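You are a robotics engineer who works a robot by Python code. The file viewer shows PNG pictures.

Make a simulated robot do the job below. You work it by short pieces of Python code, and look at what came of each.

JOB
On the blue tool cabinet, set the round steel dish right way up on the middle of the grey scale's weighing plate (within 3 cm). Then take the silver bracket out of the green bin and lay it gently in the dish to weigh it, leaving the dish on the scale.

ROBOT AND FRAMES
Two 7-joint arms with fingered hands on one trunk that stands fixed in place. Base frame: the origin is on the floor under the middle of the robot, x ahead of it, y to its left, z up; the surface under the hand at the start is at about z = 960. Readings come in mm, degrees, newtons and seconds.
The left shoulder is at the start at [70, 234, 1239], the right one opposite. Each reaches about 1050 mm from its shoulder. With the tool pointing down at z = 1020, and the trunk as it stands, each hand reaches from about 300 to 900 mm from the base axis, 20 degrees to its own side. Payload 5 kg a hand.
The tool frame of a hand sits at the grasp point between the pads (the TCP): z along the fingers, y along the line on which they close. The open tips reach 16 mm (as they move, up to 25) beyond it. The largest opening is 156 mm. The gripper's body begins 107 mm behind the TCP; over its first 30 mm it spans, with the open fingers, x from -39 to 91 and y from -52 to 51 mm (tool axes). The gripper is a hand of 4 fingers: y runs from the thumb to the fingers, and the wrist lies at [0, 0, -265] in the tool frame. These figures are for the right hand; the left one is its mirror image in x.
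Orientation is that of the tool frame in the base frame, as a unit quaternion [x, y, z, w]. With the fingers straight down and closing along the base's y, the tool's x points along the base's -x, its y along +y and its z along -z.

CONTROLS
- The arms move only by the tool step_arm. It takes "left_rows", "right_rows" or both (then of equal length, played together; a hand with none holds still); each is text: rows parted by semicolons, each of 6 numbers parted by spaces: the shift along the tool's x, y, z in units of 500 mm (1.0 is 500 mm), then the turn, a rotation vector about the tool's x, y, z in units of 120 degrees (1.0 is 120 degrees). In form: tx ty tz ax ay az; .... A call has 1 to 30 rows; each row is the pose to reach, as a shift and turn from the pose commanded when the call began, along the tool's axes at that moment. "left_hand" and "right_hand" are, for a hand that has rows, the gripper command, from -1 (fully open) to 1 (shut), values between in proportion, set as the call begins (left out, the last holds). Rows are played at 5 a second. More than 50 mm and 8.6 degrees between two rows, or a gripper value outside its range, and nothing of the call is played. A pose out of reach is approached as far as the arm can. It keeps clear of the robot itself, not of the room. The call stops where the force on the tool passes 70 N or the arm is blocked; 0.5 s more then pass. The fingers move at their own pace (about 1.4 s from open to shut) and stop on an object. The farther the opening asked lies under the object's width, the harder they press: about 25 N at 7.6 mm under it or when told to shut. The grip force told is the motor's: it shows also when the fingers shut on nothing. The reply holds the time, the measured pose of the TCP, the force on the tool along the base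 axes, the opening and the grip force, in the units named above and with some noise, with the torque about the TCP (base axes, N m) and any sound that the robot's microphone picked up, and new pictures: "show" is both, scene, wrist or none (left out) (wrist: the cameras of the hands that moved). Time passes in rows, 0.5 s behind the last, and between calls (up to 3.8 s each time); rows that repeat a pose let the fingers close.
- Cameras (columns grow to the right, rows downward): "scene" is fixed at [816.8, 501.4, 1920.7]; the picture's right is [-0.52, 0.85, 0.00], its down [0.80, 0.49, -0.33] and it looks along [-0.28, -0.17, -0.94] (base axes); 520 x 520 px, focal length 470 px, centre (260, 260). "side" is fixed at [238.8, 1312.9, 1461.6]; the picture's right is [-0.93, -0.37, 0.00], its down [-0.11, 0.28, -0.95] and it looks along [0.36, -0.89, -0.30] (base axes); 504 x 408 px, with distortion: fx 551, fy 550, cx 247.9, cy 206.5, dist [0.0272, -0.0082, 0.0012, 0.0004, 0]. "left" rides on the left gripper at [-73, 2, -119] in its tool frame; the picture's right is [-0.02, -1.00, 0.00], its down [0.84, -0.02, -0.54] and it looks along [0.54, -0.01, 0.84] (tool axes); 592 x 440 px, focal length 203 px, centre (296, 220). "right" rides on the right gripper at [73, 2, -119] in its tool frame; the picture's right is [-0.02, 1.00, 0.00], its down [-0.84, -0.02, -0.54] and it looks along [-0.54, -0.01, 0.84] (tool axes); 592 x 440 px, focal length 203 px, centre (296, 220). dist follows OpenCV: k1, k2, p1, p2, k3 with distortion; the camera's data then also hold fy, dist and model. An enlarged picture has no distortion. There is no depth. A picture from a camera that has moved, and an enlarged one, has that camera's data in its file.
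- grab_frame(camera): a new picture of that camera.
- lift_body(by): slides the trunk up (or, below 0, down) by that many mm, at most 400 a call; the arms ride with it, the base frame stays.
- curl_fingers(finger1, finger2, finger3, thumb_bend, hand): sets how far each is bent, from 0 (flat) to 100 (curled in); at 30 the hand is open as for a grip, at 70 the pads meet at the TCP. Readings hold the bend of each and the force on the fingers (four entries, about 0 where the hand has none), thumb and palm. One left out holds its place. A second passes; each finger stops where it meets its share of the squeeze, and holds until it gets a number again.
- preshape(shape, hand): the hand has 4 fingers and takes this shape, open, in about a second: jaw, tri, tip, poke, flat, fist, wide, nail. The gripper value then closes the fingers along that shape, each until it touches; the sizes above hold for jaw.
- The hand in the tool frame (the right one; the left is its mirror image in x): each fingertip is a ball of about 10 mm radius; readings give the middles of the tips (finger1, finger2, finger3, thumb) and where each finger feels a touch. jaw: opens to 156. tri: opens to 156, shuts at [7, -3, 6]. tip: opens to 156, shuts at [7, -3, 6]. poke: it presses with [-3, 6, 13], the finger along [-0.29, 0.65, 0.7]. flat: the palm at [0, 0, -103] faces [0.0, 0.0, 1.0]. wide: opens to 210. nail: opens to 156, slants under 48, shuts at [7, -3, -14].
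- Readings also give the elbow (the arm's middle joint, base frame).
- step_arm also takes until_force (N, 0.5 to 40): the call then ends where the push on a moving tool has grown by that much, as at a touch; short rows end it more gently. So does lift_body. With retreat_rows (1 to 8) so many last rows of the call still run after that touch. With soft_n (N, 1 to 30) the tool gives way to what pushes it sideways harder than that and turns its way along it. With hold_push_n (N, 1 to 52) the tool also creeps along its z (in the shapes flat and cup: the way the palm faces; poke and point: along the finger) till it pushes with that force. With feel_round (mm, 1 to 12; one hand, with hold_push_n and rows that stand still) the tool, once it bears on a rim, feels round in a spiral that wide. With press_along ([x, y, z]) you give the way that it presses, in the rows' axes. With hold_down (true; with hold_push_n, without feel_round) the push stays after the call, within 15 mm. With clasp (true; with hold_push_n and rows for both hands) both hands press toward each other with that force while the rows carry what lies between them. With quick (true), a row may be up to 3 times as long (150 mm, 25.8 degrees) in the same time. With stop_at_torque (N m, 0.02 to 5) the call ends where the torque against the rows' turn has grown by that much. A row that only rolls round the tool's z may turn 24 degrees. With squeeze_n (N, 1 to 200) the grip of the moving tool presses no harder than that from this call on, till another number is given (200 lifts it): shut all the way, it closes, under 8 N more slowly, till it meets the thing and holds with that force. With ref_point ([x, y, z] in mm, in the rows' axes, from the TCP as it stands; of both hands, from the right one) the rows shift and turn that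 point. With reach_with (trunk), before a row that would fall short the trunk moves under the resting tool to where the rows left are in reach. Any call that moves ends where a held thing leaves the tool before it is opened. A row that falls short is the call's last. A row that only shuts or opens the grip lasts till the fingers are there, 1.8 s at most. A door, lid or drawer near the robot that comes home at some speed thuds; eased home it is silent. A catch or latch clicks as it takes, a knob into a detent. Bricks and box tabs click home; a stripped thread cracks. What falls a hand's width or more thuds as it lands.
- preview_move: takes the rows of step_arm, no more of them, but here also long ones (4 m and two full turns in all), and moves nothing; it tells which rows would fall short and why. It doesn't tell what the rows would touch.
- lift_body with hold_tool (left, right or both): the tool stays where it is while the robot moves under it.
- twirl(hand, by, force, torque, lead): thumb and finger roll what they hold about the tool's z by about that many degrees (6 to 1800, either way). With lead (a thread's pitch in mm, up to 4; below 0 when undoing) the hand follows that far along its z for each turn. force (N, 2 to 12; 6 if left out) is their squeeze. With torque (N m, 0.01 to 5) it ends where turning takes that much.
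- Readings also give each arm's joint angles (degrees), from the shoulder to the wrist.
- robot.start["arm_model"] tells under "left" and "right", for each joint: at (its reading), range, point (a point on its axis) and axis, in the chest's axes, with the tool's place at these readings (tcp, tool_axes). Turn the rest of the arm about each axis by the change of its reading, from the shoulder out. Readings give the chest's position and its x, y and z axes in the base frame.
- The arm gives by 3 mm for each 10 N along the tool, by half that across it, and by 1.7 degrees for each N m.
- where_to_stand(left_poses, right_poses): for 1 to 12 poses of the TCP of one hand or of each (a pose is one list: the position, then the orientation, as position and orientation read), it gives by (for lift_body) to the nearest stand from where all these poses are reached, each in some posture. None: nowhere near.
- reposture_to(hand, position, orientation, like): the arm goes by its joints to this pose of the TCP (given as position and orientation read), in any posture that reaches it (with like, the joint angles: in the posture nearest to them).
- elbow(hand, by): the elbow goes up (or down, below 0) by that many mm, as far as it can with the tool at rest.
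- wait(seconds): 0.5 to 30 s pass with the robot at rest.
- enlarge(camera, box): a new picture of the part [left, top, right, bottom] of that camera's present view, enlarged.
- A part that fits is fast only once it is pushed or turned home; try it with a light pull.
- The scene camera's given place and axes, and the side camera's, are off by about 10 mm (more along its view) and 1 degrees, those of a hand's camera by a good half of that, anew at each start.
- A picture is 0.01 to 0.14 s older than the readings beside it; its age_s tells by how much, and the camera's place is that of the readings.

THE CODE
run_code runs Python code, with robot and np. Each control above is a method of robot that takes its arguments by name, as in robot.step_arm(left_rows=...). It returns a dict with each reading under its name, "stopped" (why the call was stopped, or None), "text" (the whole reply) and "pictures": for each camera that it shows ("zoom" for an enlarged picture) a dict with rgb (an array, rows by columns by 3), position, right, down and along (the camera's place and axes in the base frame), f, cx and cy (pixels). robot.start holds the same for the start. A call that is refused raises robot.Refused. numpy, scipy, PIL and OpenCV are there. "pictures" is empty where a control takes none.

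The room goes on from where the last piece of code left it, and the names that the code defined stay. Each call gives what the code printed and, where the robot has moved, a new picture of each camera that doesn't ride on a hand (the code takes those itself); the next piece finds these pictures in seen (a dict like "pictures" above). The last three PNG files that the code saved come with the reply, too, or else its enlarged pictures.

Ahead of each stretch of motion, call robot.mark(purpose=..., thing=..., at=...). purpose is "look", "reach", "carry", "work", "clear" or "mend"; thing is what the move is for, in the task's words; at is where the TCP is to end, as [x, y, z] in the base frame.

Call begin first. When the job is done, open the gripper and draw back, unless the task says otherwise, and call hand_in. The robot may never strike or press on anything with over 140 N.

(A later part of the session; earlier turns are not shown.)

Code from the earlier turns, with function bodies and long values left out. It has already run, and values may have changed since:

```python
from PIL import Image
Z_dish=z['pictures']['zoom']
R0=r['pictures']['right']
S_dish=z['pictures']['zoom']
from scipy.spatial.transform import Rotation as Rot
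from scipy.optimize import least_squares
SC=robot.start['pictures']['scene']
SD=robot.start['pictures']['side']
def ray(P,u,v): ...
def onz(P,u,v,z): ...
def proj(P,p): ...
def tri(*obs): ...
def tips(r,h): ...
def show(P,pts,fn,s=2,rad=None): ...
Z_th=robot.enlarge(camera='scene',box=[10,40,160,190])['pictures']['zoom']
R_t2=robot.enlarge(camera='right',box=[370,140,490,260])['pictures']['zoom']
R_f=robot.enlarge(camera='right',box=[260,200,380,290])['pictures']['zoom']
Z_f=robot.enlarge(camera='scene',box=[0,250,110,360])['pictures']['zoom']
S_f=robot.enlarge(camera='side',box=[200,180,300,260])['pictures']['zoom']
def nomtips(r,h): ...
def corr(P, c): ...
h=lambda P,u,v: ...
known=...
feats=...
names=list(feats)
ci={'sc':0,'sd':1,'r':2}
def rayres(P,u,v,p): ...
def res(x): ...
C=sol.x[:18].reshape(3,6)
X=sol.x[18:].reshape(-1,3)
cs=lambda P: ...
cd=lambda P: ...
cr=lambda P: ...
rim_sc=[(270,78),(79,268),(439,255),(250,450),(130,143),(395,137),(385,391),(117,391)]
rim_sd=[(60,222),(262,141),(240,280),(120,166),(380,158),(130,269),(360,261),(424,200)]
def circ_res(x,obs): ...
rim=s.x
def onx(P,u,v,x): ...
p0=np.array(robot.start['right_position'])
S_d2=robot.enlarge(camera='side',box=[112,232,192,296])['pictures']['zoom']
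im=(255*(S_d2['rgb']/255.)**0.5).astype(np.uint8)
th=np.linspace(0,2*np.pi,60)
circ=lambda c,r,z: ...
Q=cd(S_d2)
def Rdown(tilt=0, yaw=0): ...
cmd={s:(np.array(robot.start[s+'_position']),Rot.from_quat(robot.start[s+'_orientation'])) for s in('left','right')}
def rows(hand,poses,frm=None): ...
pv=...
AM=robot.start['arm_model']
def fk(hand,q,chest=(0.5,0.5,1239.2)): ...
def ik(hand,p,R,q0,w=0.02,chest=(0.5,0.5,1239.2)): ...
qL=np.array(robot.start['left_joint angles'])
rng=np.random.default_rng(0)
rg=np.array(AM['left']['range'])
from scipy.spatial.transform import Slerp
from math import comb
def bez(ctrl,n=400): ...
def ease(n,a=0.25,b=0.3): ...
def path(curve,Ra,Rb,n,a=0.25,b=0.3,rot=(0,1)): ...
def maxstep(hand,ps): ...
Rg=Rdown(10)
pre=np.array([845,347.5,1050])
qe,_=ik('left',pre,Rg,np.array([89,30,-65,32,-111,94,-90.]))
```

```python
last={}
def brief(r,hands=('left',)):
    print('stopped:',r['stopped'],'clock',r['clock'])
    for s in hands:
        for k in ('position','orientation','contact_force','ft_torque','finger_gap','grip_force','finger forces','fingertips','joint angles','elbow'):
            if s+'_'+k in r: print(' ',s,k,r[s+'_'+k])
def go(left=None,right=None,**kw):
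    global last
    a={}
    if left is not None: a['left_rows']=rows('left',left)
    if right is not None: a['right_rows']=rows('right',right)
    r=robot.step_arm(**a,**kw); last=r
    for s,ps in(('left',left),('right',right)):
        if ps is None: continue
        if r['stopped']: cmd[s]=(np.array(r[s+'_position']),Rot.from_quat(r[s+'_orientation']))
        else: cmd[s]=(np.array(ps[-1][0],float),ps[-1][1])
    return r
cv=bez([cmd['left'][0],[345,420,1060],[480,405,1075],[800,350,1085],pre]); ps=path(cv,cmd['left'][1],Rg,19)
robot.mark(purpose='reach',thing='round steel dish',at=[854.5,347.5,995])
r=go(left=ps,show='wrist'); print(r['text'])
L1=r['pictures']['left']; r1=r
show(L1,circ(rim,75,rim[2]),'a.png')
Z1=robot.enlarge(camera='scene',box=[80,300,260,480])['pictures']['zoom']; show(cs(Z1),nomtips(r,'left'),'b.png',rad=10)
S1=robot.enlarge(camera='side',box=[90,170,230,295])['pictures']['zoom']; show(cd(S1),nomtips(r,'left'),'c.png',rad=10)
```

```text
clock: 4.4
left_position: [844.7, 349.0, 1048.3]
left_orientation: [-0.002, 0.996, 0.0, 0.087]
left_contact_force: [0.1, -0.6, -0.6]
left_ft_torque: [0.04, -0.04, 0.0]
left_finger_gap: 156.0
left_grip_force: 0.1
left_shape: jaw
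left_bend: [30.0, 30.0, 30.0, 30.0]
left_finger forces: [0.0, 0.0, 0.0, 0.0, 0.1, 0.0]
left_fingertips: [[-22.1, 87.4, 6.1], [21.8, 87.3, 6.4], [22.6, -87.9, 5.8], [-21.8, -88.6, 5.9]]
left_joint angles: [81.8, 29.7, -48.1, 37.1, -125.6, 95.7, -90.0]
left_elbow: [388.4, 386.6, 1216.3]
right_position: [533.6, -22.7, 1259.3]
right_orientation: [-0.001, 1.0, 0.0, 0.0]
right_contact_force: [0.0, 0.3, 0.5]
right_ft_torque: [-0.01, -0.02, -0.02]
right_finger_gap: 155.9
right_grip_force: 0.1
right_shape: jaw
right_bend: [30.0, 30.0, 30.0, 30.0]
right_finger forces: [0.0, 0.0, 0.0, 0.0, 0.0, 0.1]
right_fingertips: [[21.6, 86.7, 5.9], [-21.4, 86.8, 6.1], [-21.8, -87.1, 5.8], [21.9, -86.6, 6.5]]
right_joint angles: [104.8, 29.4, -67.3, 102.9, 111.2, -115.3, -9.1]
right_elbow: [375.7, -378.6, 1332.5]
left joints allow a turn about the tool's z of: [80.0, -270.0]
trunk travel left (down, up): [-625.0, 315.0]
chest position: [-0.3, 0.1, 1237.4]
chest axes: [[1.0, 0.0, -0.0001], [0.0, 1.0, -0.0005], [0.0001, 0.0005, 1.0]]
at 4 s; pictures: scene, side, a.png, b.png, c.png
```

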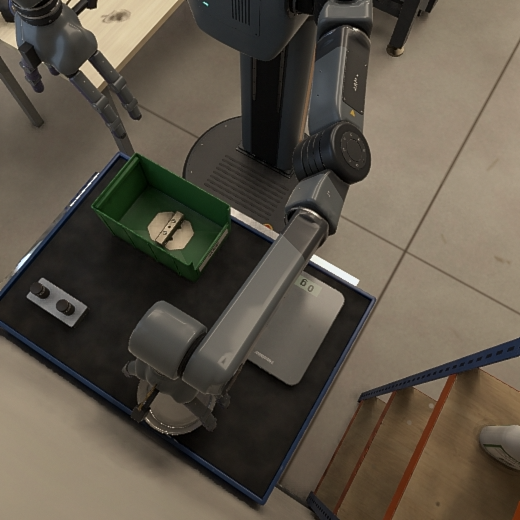

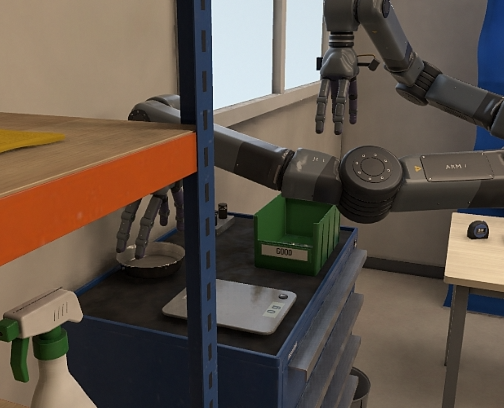

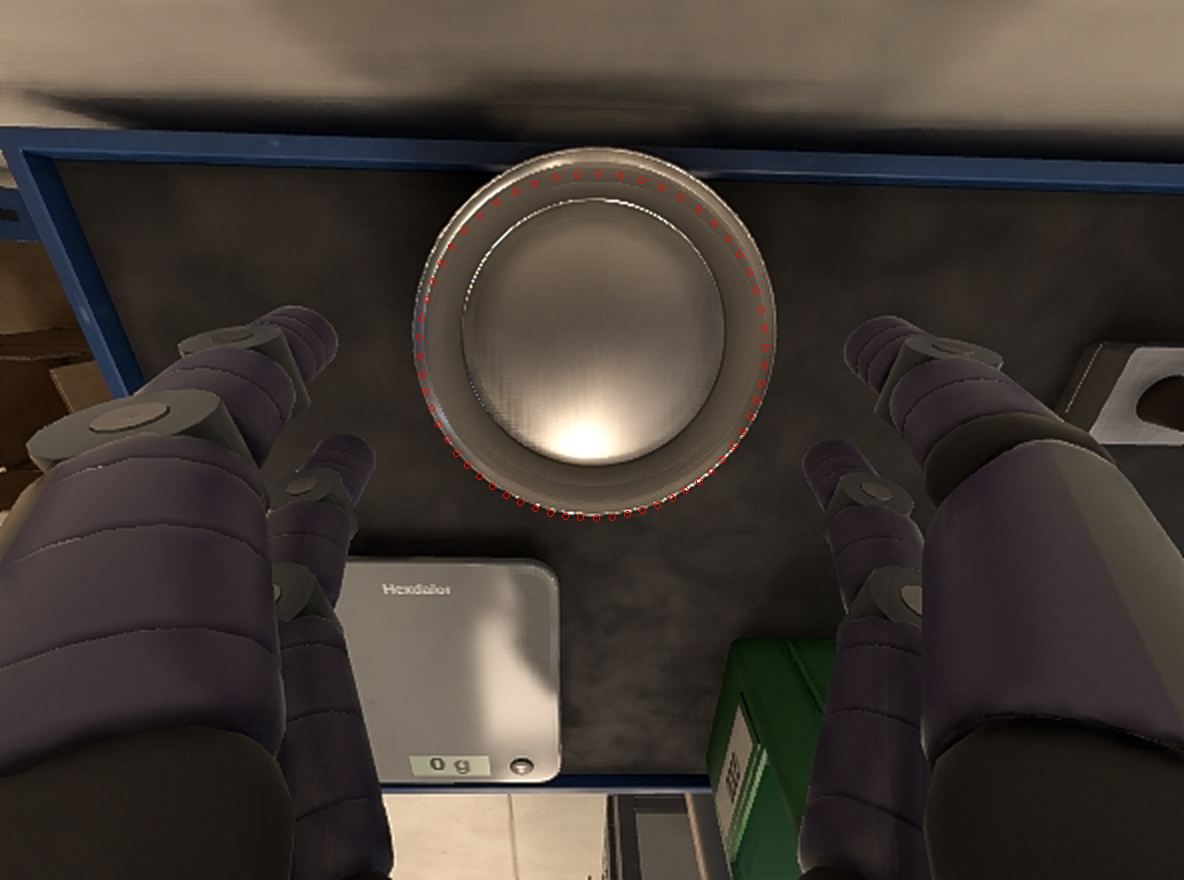

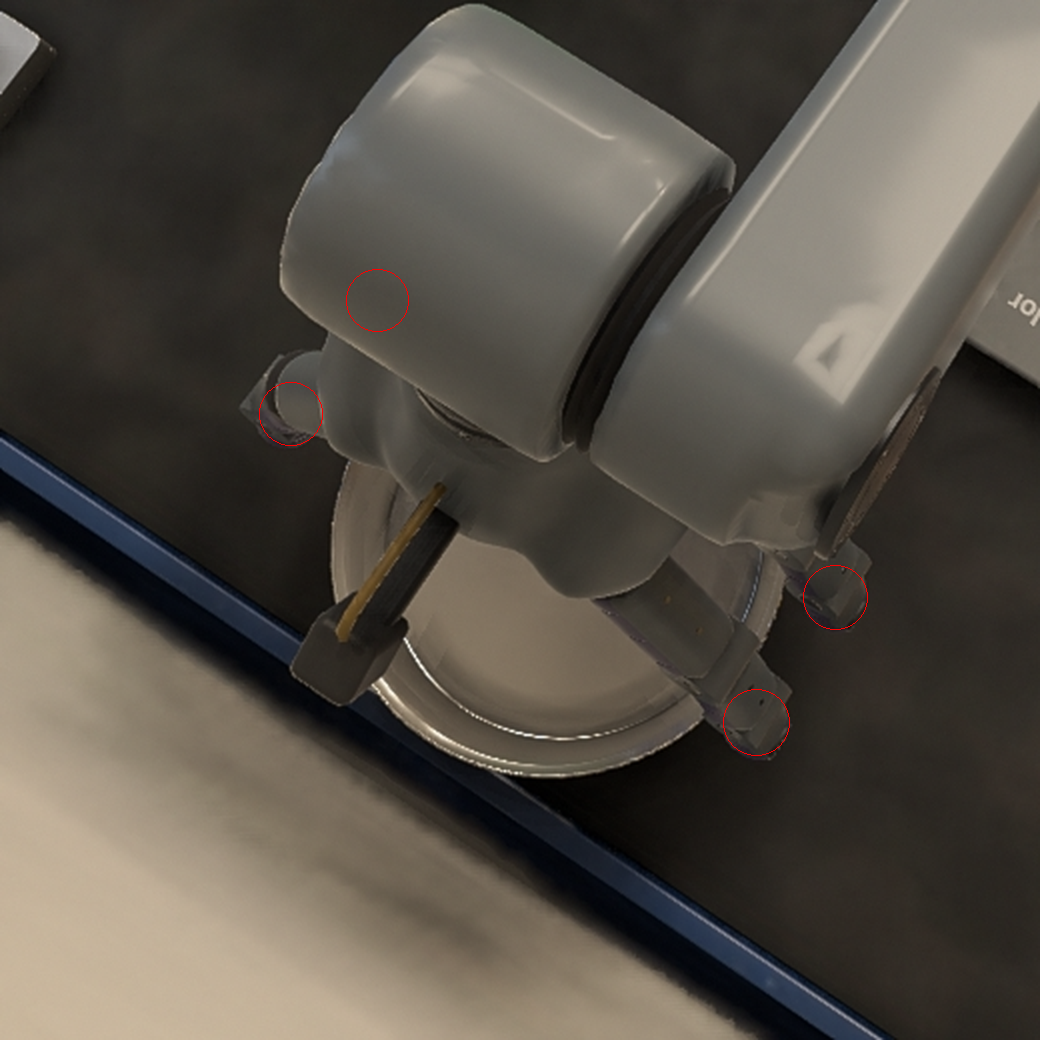

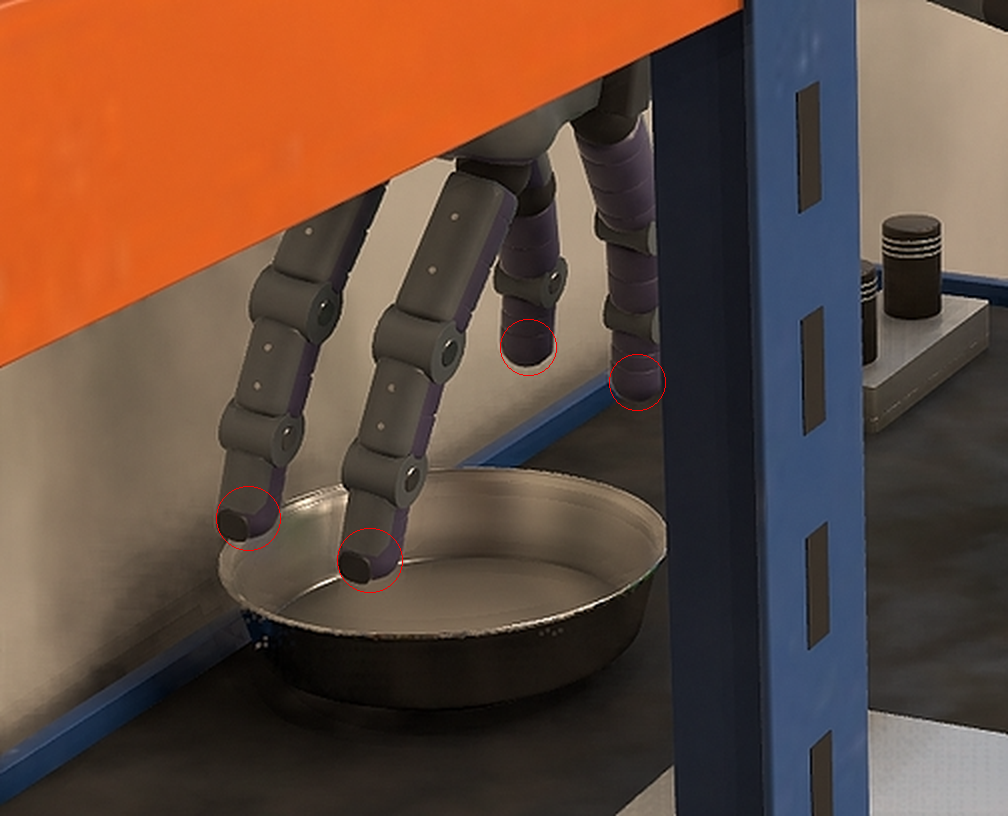

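```python
rr=robot.grab_frame(camera='left'); L1b=rr['pictures']['left']; print({k:v for k,v in rr.items() if k not in('pictures',)}); print(L1['position'],L1b['position'])
T1=nomtips(r1,'left')
L_t1=robot.enlarge(camera='left',box=[105,140,225,260])['pictures']['zoom']; show(L_t1,T1,'a.png',rad=10)
L_t2=robot.enlarge(camera='left',box=[370,140,490,260])['pictures']['zoom']; show(L_t2,T1,'b.png',rad=10)
L_s=robot.enlarge(camera='left',box=[180,330,300,420])['pictures']['zoom']; show(L_s,X[:5],'c.png')
print(proj(L_t1,T1)*2,proj(L_t2,T1)*2,proj(cd(S1),T1)*2)
```

```text
{'stopped': None, 'text': 'taken', 'taken': ''}
[ 896.8  349.8 1179.5] [ 896.8  349.8 1179.5]
[[ 558.7  282.8]
 [ 700.7  678.9]
 [2358.4  711.1]
 [2513.3  327.5]] [[-1384.5   282.8]
 [-1242.5   678.9]
 [  415.2   711.1]
 [  570.1   327.5]] [[248.9 518.8]
 [370.1 560.4]
 [637.6 382.5]
 [528.5 347.8]]
at 4 s; pictures: a.png, b.png, c.png
```

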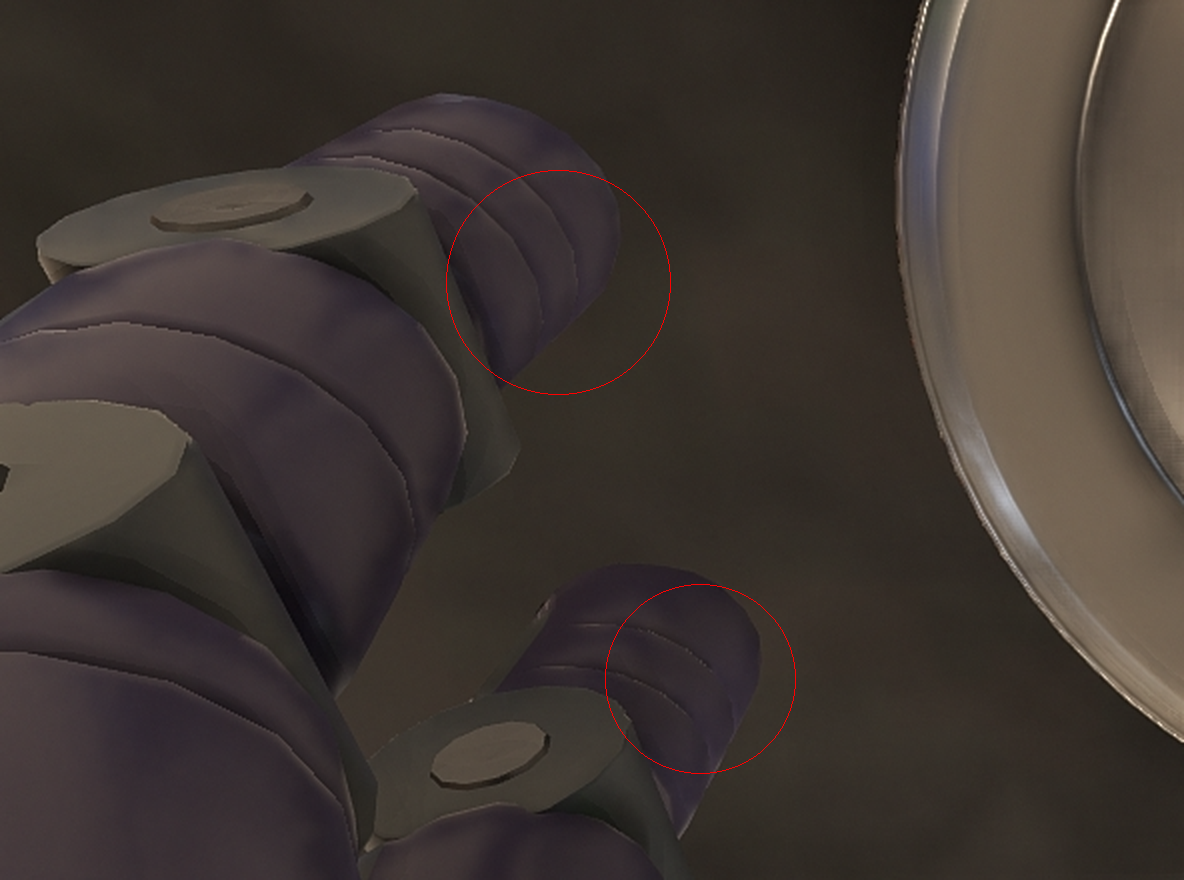

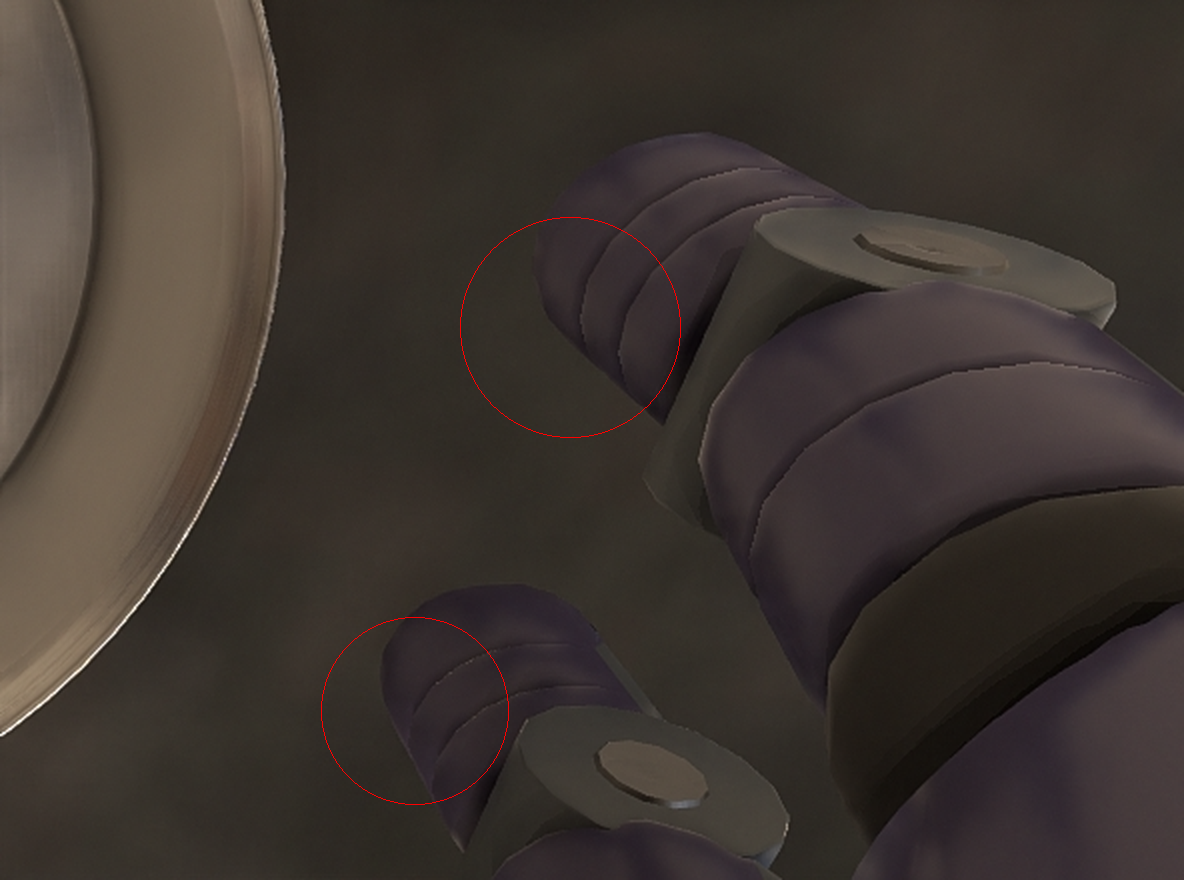

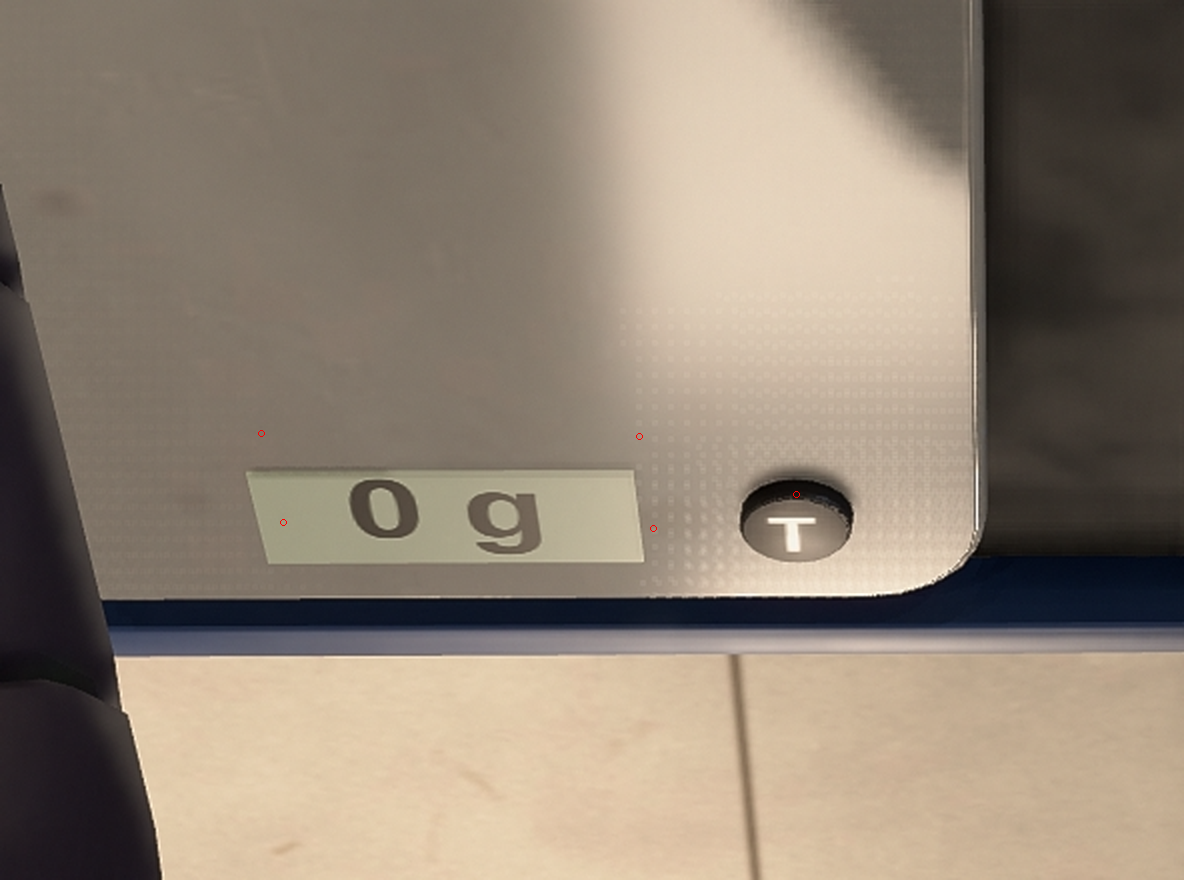

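```python
ci['l']=3
known2=known+[('l',h(L_t1,492,212),T1[0],.7),('l',h(L_t1,657,660),T1[1],.7),('l',h(L_t2,485,680),T1[2],.7),('l',h(L_t2,666,250),T1[3],.7),
 ('sd',h(S1,247,513),T1[0],.8),('sd',h(S1,369,553),T1[1],.8),('sd',h(S1,637,376),T1[2],.8),('sd',h(S1,528,340),T1[3],.8)]
feats['T'].append(('l',h(L_s,793,531)));feats['d1'].append(('l',h(L_s,644,562)));feats['d2'].append(('l',h(L_s,268,564)));feats['d3'].append(('l',h(L_s,246,470)));feats['d4'].append(('l',h(L_s,633,470)))
feats['bin_mm']=feats['bin_mm'][:2]
rim_l=[(595/2,147/2),(412.5/2,328/2),(776.5/2,330/2),(594/2,516/2),(463/2,205/2),(728/2,208/2),(468/2,465/2),(720/2,463/2)]
def rim_r(P,uv,x):
    o,d=ray(P,*uv); q=o+d*(x[2]-o[2])/d[2]; e=q[:2]-x[:2]; n=np.r_[e/np.linalg.norm(e),0]
    tg=np.cross(n,[0,0,1]); m=np.cross(tg,d); m/=np.linalg.norm(m)
    return (np.linalg.norm(e)-x[3])*abs(m@n)
def res2(x):
    C=x[:24].reshape(4,6); rm=x[24:28]; X=x[28:].reshape(-1,3); out=[]
    for k,(P,u,v),p,s in known2: out+=list(rayres(corr(P,C[ci[k]]),u,v,p)/s)
    for n,p in zip(names,X):
        for k,(P,u,v) in feats[n]: out+=list(rayres(corr(P,C[ci[k]]),u,v,p)/0.7)
    for k,P,l in[('sc',Z_dish,rim_sc),('sd',S_dish,rim_sd[:6]),('l',L1,rim_l)]:
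        Q=corr(P,C[ci[k]]); out+=[rim_r(Q,uv,rm)/0.8 for uv in l]
    out+=list((C/np.array([[7,7,12,.7,.7,.7],[7,7,12,.7,.7,.7],[4,4,6,.5,.5,.5],[4,4,6,.5,.5,.5]])).ravel())
    return np.array(out)
sol2=least_squares(res2,np.r_[C.ravel(),np.zeros(6),rim,X.ravel()],loss='soft_l1')
C=sol2.x[:24].reshape(4,6); rim=sol2.x[24:28]; X=sol2.x[28:].reshape(-1,3); cl=lambda P:corr(P,C[3])
print(np.round(C,2).tolist()); print('rim',rim)
for n,p in zip(names,X): print(n,p,[round(float(np.linalg.norm(rayres(corr(P,C[ci[k]]),u,v,p))),1) for k,(P,u,v) in feats[n]])
print([round(float(np.linalg.norm(rayres(corr(P,C[ci[k]]),u,v,p))),1) for k,(P,u,v),p,s in known2])
show(cl(L1),circ(rim,rim[3],rim[2]),'a.png')
print('fixture bottom',tri((cs(Z_f),850/2,562/2),(cd(S_f),170/2,572/2),(cr(R_f),783/2,430/2)))
```

```text
[[-8.05, 17.93, -9.14, 0.65, 0.83, -0.44], [-5.5, 0.81, -4.94, 0.04, 0.41, -0.03], [4.07, 1.16, 4.39, 0.05, -0.12, 0.48], [-1.94, 3.87, 10.38, 0.11, 0.18, 0.2]]
rim [ 852.3  348.  1002.6   74.9]
T [531.4 395.1 981.2] [0.2, 0.4, 0.4, 0.3]
d1 [519.3 419.6 979.7] [0.4, 0.4, 0.2, 0.5]
d2 [519.1 480.2 979.7] [0.5, 0.1, 0.3, 0.3]
d3 [543.  480.5 979.5] [0.5, 0.1, 0.3, 0.3]
d4 [543.3 420.  979.4] [0.4, 0.5, 0.2, 0.1]
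peg1 [ 836.2   -3.2 1019.3] [0.3, 0.3, 0.2]
peg2 [ 835.7   63.  1019.9] [0.1, 0.1]
fx1 [812.1 -29.1 979.6] [0.3, 0.1, 0.2]
fx2 [811.7  89.3 980.4] [0.5, 0.1, 0.4]
fx3 [859.5  90.  981.2] [0.0, 0.0]
fx4 [860.2 -29.2 980.6] [0.2, 0.2]
hole [577.5 130.  986. ] [0.3, 0.3]
bin_pm [ 650.2   15.4 1084.9] [0.7, 0.3, 0.6]
bin_mp [ 504.4  244.2 1085.5] [0.3, 0.4, 1.1]
bin_mp2 [ 514.   245.5 1086.5] [1.4, 1.4, 0.3]
bin_pp [ 648.9  247.1 1086.1] [0.1, 0.1]
bin_mm [ 505.6   14.6 1084.7] [0.3, 0.3]
cab_mm [478.1 -87.5 969.4] [0.4, 0.1, 0.5]
cab_mp [476.3 586.7 970.7] [0.5, 0.5]
[0.4, 0.4, 0.4, 0.8, 0.4, 0.6, 0.6, 0.9, 0.2, 0.6, 0.9, 0.4, 1.1, 0.1, 0.6, 0.7, 0.8, 0.4, 0.8, 0.1, 0.8, 0.6, 0.1, 0.4, 0.7]
fixture bottom (array([812. ,  89.6, 960.5]), array([0.3, 0.1, 0.2]))
at 4 s; pictures: a.png
```

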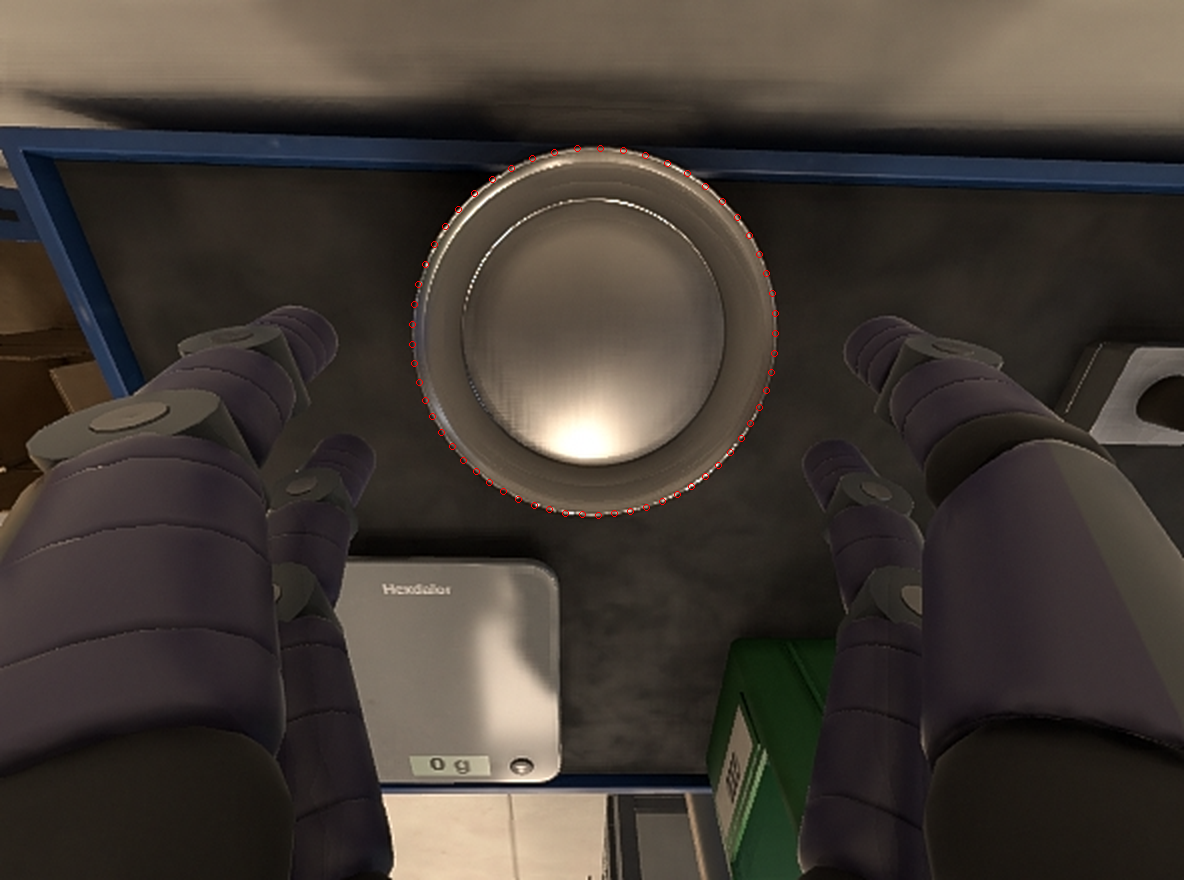

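```python
gp=np.array([853.7,347,995.5])
ps=path(bez([cmd['left'][0],gp]),Rg,Rg,6,0.3,0.5)
robot.mark(purpose='reach',thing='round steel dish',at=gp.tolist())
r=go(left=ps,show='wrist'); brief(r)
show(cl(r['pictures']['left']),circ(rim,rim[3],rim[2]),'a.png')
S1=robot.enlarge(camera='side',box=[100,205,210,295])['pictures']['zoom']; show(cd(S1),nomtips(r,'left'),'c.png',rad=10)
```

```text
stopped: None clock 5.9
  left position [854.1, 348.9, 994.2]
  left orientation [-0.002, 0.996, -0.001, 0.087]
  left contact_force [-0.4, 0.7, -0.4]
  left ft_torque [0.04, 0.0, -0.01]
  left finger_gap 156.0
  left grip_force 0.1
  left finger forces [0.0, 0.0, 0.1, 0.1, 0.0, 0.1]
  left fingertips [[-22.1, 87.4, 6.1], [21.8, 87.3, 6.4], [22.6, -87.9, 5.8], [-21.8, -88.6, 5.9]]
  left joint angles [78.6, 28.6, -48.8, 34.5, -125.3, 90.6, -90.8]
  left elbow [386.9, 382.7, 1196.6]
at 6 s; pictures: scene, side, a.png, c.png
```

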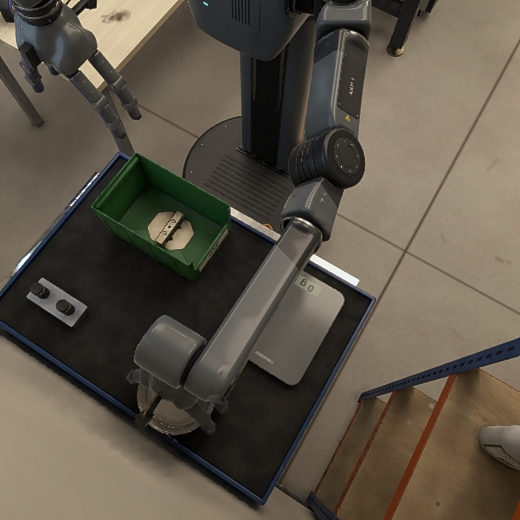

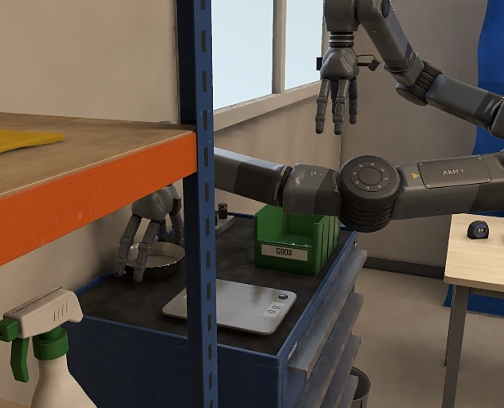

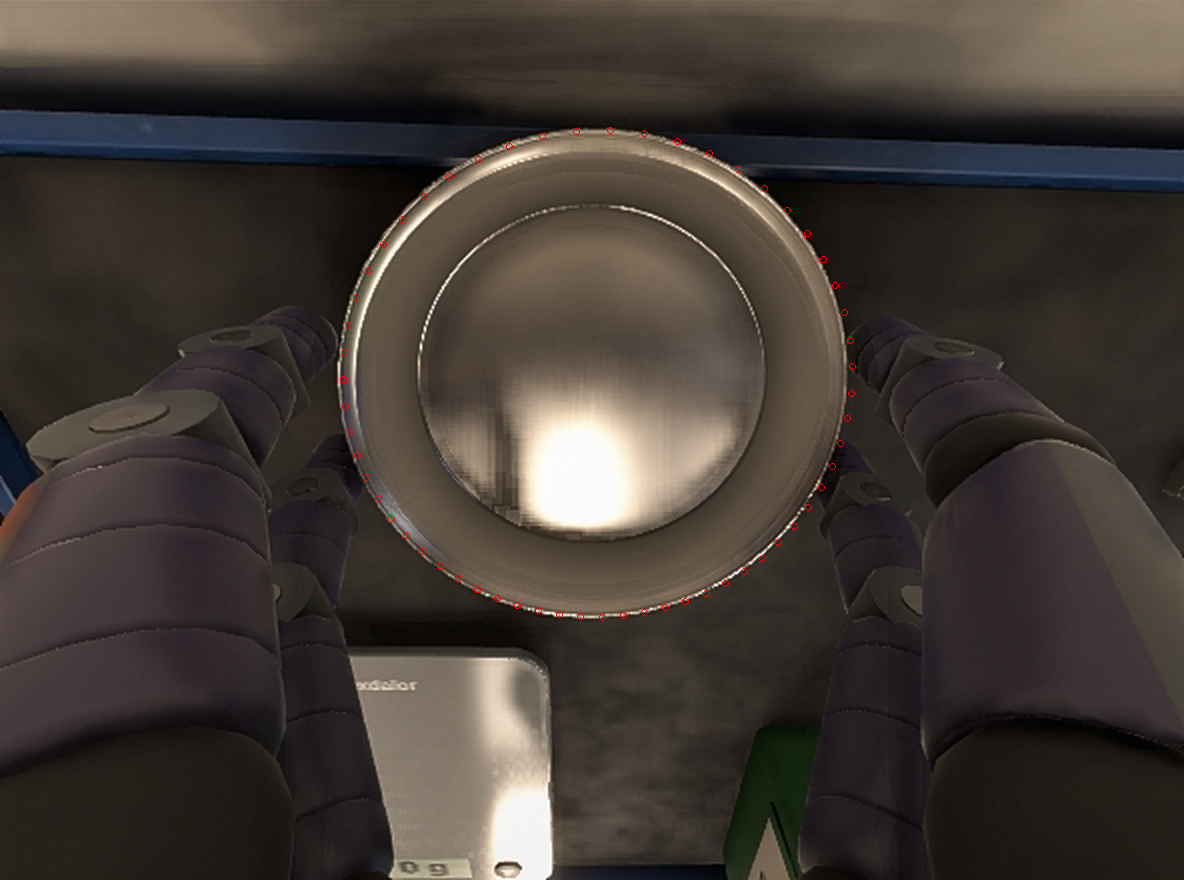

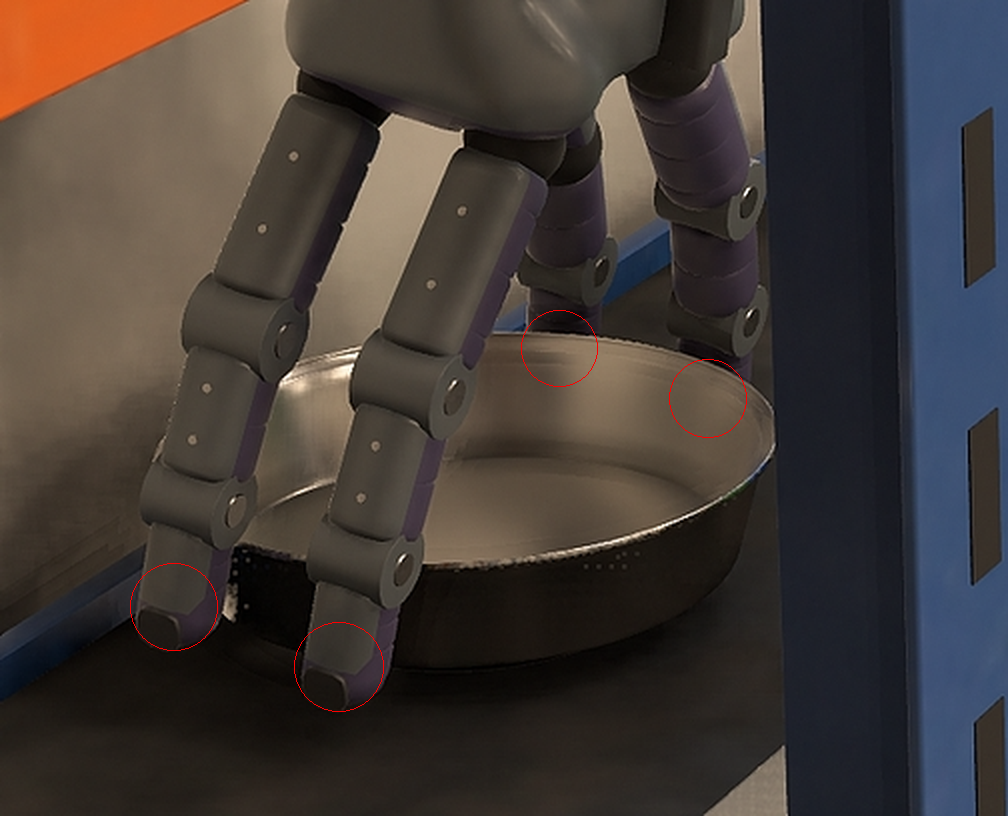

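```python
r=go(left=[cmd['left']],left_hand=1,squeeze_n=18,show='wrist'); print(r['text'])
show(cl(r['pictures']['left']),circ(rim,rim[3],rim[2]),'a.png')
S1=robot.enlarge(camera='side',box=[100,205,210,295])['pictures']['zoom']; show(cd(S1),circ(rim,rim[3],rim[2]),'c.png')
rg0=r
```

```text
clock: 7.2
left_position: [854.1, 348.9, 994.2]
left_orientation: [-0.003, 0.996, -0.002, 0.088]
left_contact_force: [-0.4, -1.5, -0.1]
left_mean force: [-0.11, 0.29, 0.26]
left_ft_torque: [-0.04, -0.04, 0.02]
left_finger_gap: 135.2
left_grip_force: 17.8
left_shape: jaw
left_bend: [36.0, 37.0, 36.0, 35.0]
left_finger forces: [5.9, 5.2, 6.3, 0.0, 5.3, 0.0]
left_fingertips: [[-21.7, 75.4, 7.5], [21.5, 73.1, 7.0], [21.6, -75.0, 6.6], [-21.8, -77.6, 7.2]]
left_touch: [[-20.7, 69.4, -4.1], [20.1, 68.8, -9.2], [20.6, -70.8, -12.0], [-19.6, -72.1, -4.8]]
left_joint angles: [78.6, 28.6, -48.8, 34.6, -125.3, 90.5, -90.8]
left_elbow: [386.9, 382.7, 1196.6]
right_position: [533.8, -23.0, 1259.2]
right_orientation: [0.0, 1.0, 0.0, 0.0]
right_contact_force: [0.2, -0.4, 1.1]
right_mean force: [0.0, -0.08, 0.13]
right_ft_torque: [-0.01, 0.0, 0.03]
right_finger_gap: 155.9
right_grip_force: 0.1
right_shape: jaw
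right_bend: [30.0, 30.0, 30.0, 30.0]
right_finger forces: [0.0, 0.0, 0.1, 0.1, 0.0, 0.0]
right_fingertips: [[21.6, 86.7, 5.9], [-21.4, 86.8, 6.1], [-21.8, -87.1, 5.8], [21.9, -86.6, 6.5]]
right_joint angles: [104.8, 29.4, -67.3, 102.9, 111.2, -115.3, -9.1]
right_elbow: [375.7, -378.6, 1332.5]
left joints allow a turn about the tool's z of: [80.0, -270.0]
trunk travel left (down, up): [-625.0, 315.0]
chest position: [-0.1, -0.1, 1237.4]
chest axes: [[1.0, 0.0, -0.0002], [0.0, 1.0, -0.0002], [0.0002, 0.0002, 1.0]]
at 7 s; pictures: scene, side, a.png, c.png
```

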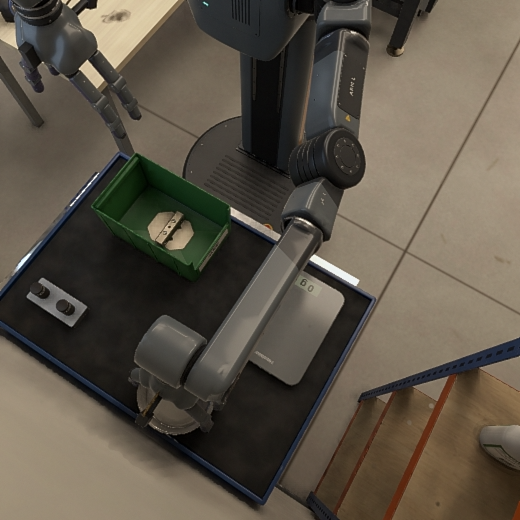

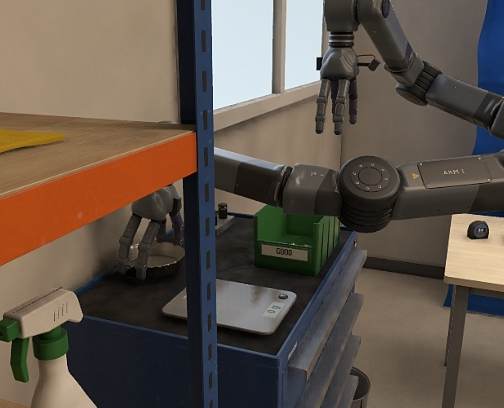

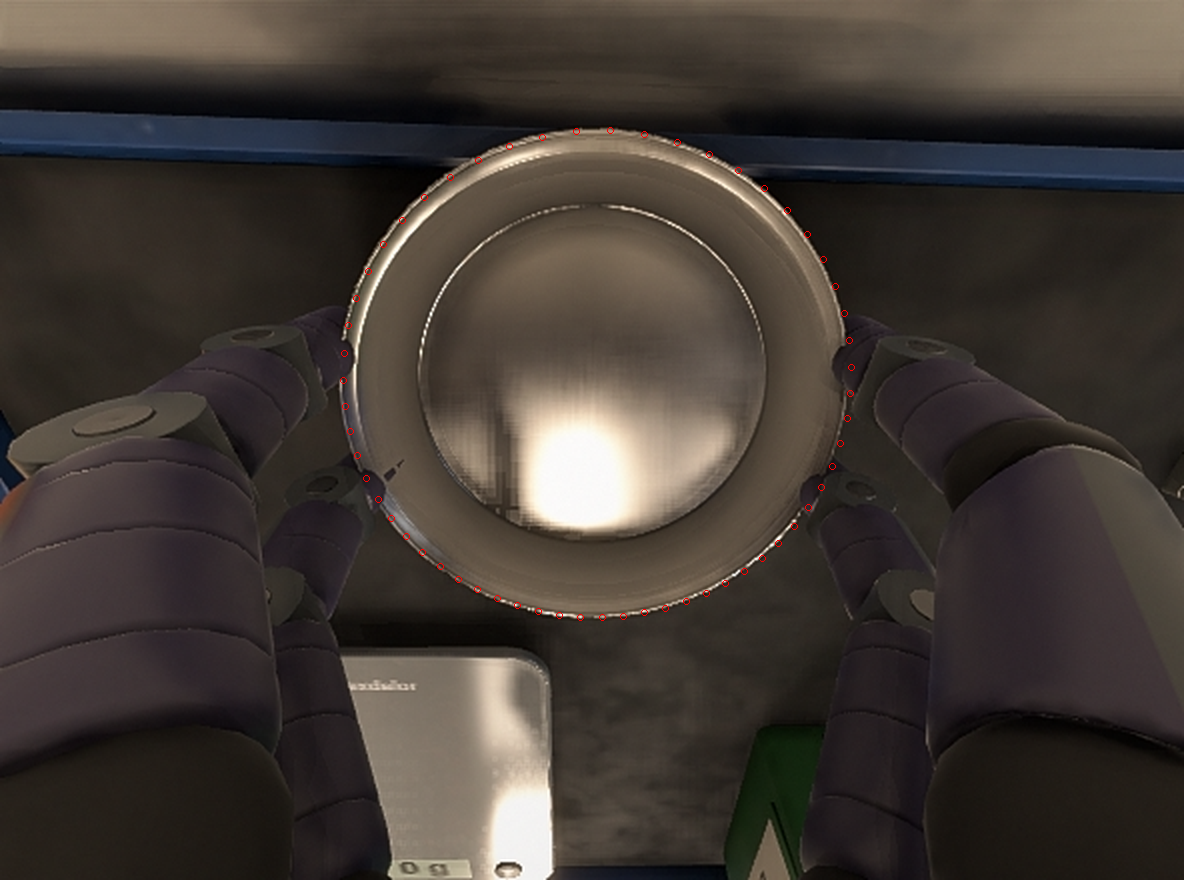

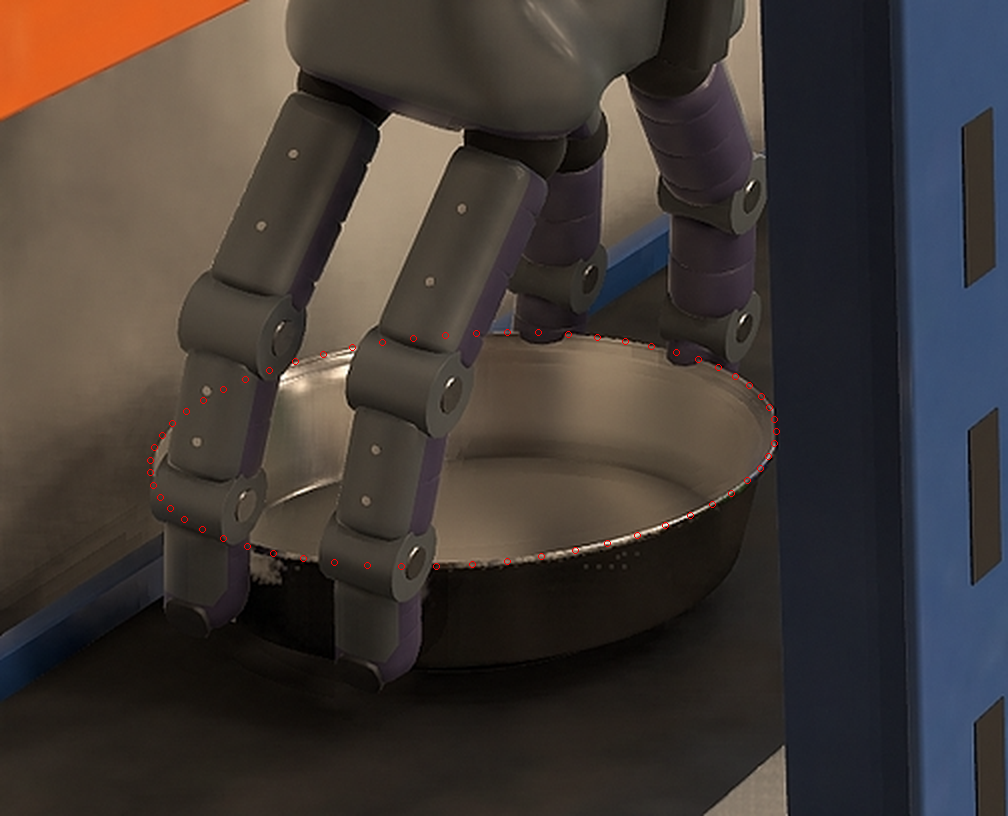

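```python
ab=np.array([625.8,449.8,1025])
cv=bez([gp,gp+[-2,0,75],gp+[-15,6,70],ab+[30,-14,35],ab+[0,0,45],ab]); ps=path(cv,Rg,Rg,15,0.4,0.4)
print(np.array([p for p,_ in ps]),maxstep('left',ps))
robot.mark(purpose='carry',thing='round steel dish',at=[625.8,450,1014])
r=go(left=ps,show='wrist'); print(r['text'])
dp=np.array(r['left_position'])-rg0['left_position']
show(cl(r['pictures']['left']),circ(rim,rim[3],rim[2])+dp,'a.png')
S1=robot.enlarge(camera='side',box=[150,230,310,360])['pictures']['zoom']; show(cd(S1),circ(rim,rim[3],rim[2])+dp,'c.png')
```

```text
[[ 853.6  347.   999.3]
 [ 852.9  347.2 1010.3]
 [ 849.7  348.4 1027.5]
 [ 837.   354.  1045.2]
 [ 814.5  364.1 1055. ]
 [ 788.7  375.7 1059.4]
 [ 762.4  387.6 1061.3]
 [ 736.1  399.5 1061.9]
 [ 709.7  411.5 1061.5]
 [ 683.7  423.3 1060. ]
 [ 659.7  434.3 1057. ]
 [ 639.7  443.4 1050.9]
 [ 628.1  448.7 1039.4]
 [ 625.9  449.8 1028.7]
 [ 625.8  449.8 1025. ]] 28.931721899719207
clock: 11.2
left_position: [626.0, 449.8, 1025.6]
left_orientation: [-0.003, 0.996, -0.001, 0.088]
left_contact_force: [-0.3, 0.1, -2.9]
left_ft_torque: [0.0, 0.01, 0.02]
left_finger_gap: 130.2
left_grip_force: 18.3
left_shape: jaw
left_bend: [37.0, 38.0, 38.0, 36.0]
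left_finger forces: [20.2, 17.4, 19.3, 0.1, 18.4, 0.1]
left_fingertips: [[-22.5, 75.3, 7.1], [21.8, 72.0, 7.0], [22.1, -71.1, 8.0], [-21.8, -75.8, 7.2]]
left_touch: [[-20.8, 69.8, -4.6], [20.0, 67.9, -7.0], [21.1, -69.7, -12.0], [-20.0, -70.0, -5.1]]
left_joint angles: [52.1, 72.6, -38.1, 90.0, -102.9, 95.2, -79.0]
left_elbow: [185.4, 564.9, 1182.8]
right_position: [533.9, -22.8, 1259.1]
right_orientation: [-0.001, 1.0, 0.0, 0.0]
right_contact_force: [0.0, -1.2, -0.8]
right_ft_torque: [-0.02, -0.01, -0.02]
right_finger_gap: 155.9
right_grip_force: 0.0
right_shape: jaw
right_bend: [30.0, 30.0, 30.0, 30.0]
right_finger forces: [0.0, 0.1, 0.0, 0.0, 0.0, 0.1]
right_fingertips: [[21.6, 86.7, 5.9], [-21.4, 86.8, 6.1], [-21.8, -87.1, 5.8], [21.9, -86.6, 6.5]]
right_joint angles: [104.7, 29.5, -67.4, 103.1, 111.0, -115.1, -9.1]
right_elbow: [373.7, -380.9, 1331.9]
left joints allow a turn about the tool's z of: [90.0, -250.0]
trunk travel left (down, up): [-625.0, 315.0]
chest position: [0.0, -0.5, 1239.2]
chest axes: [[1.0, 0.0001, -0.0004], [-0.0001, 1.0, -0.0004], [0.0004, 0.0004, 1.0]]
at 11 s; pictures: scene, side, a.png, c.png
```

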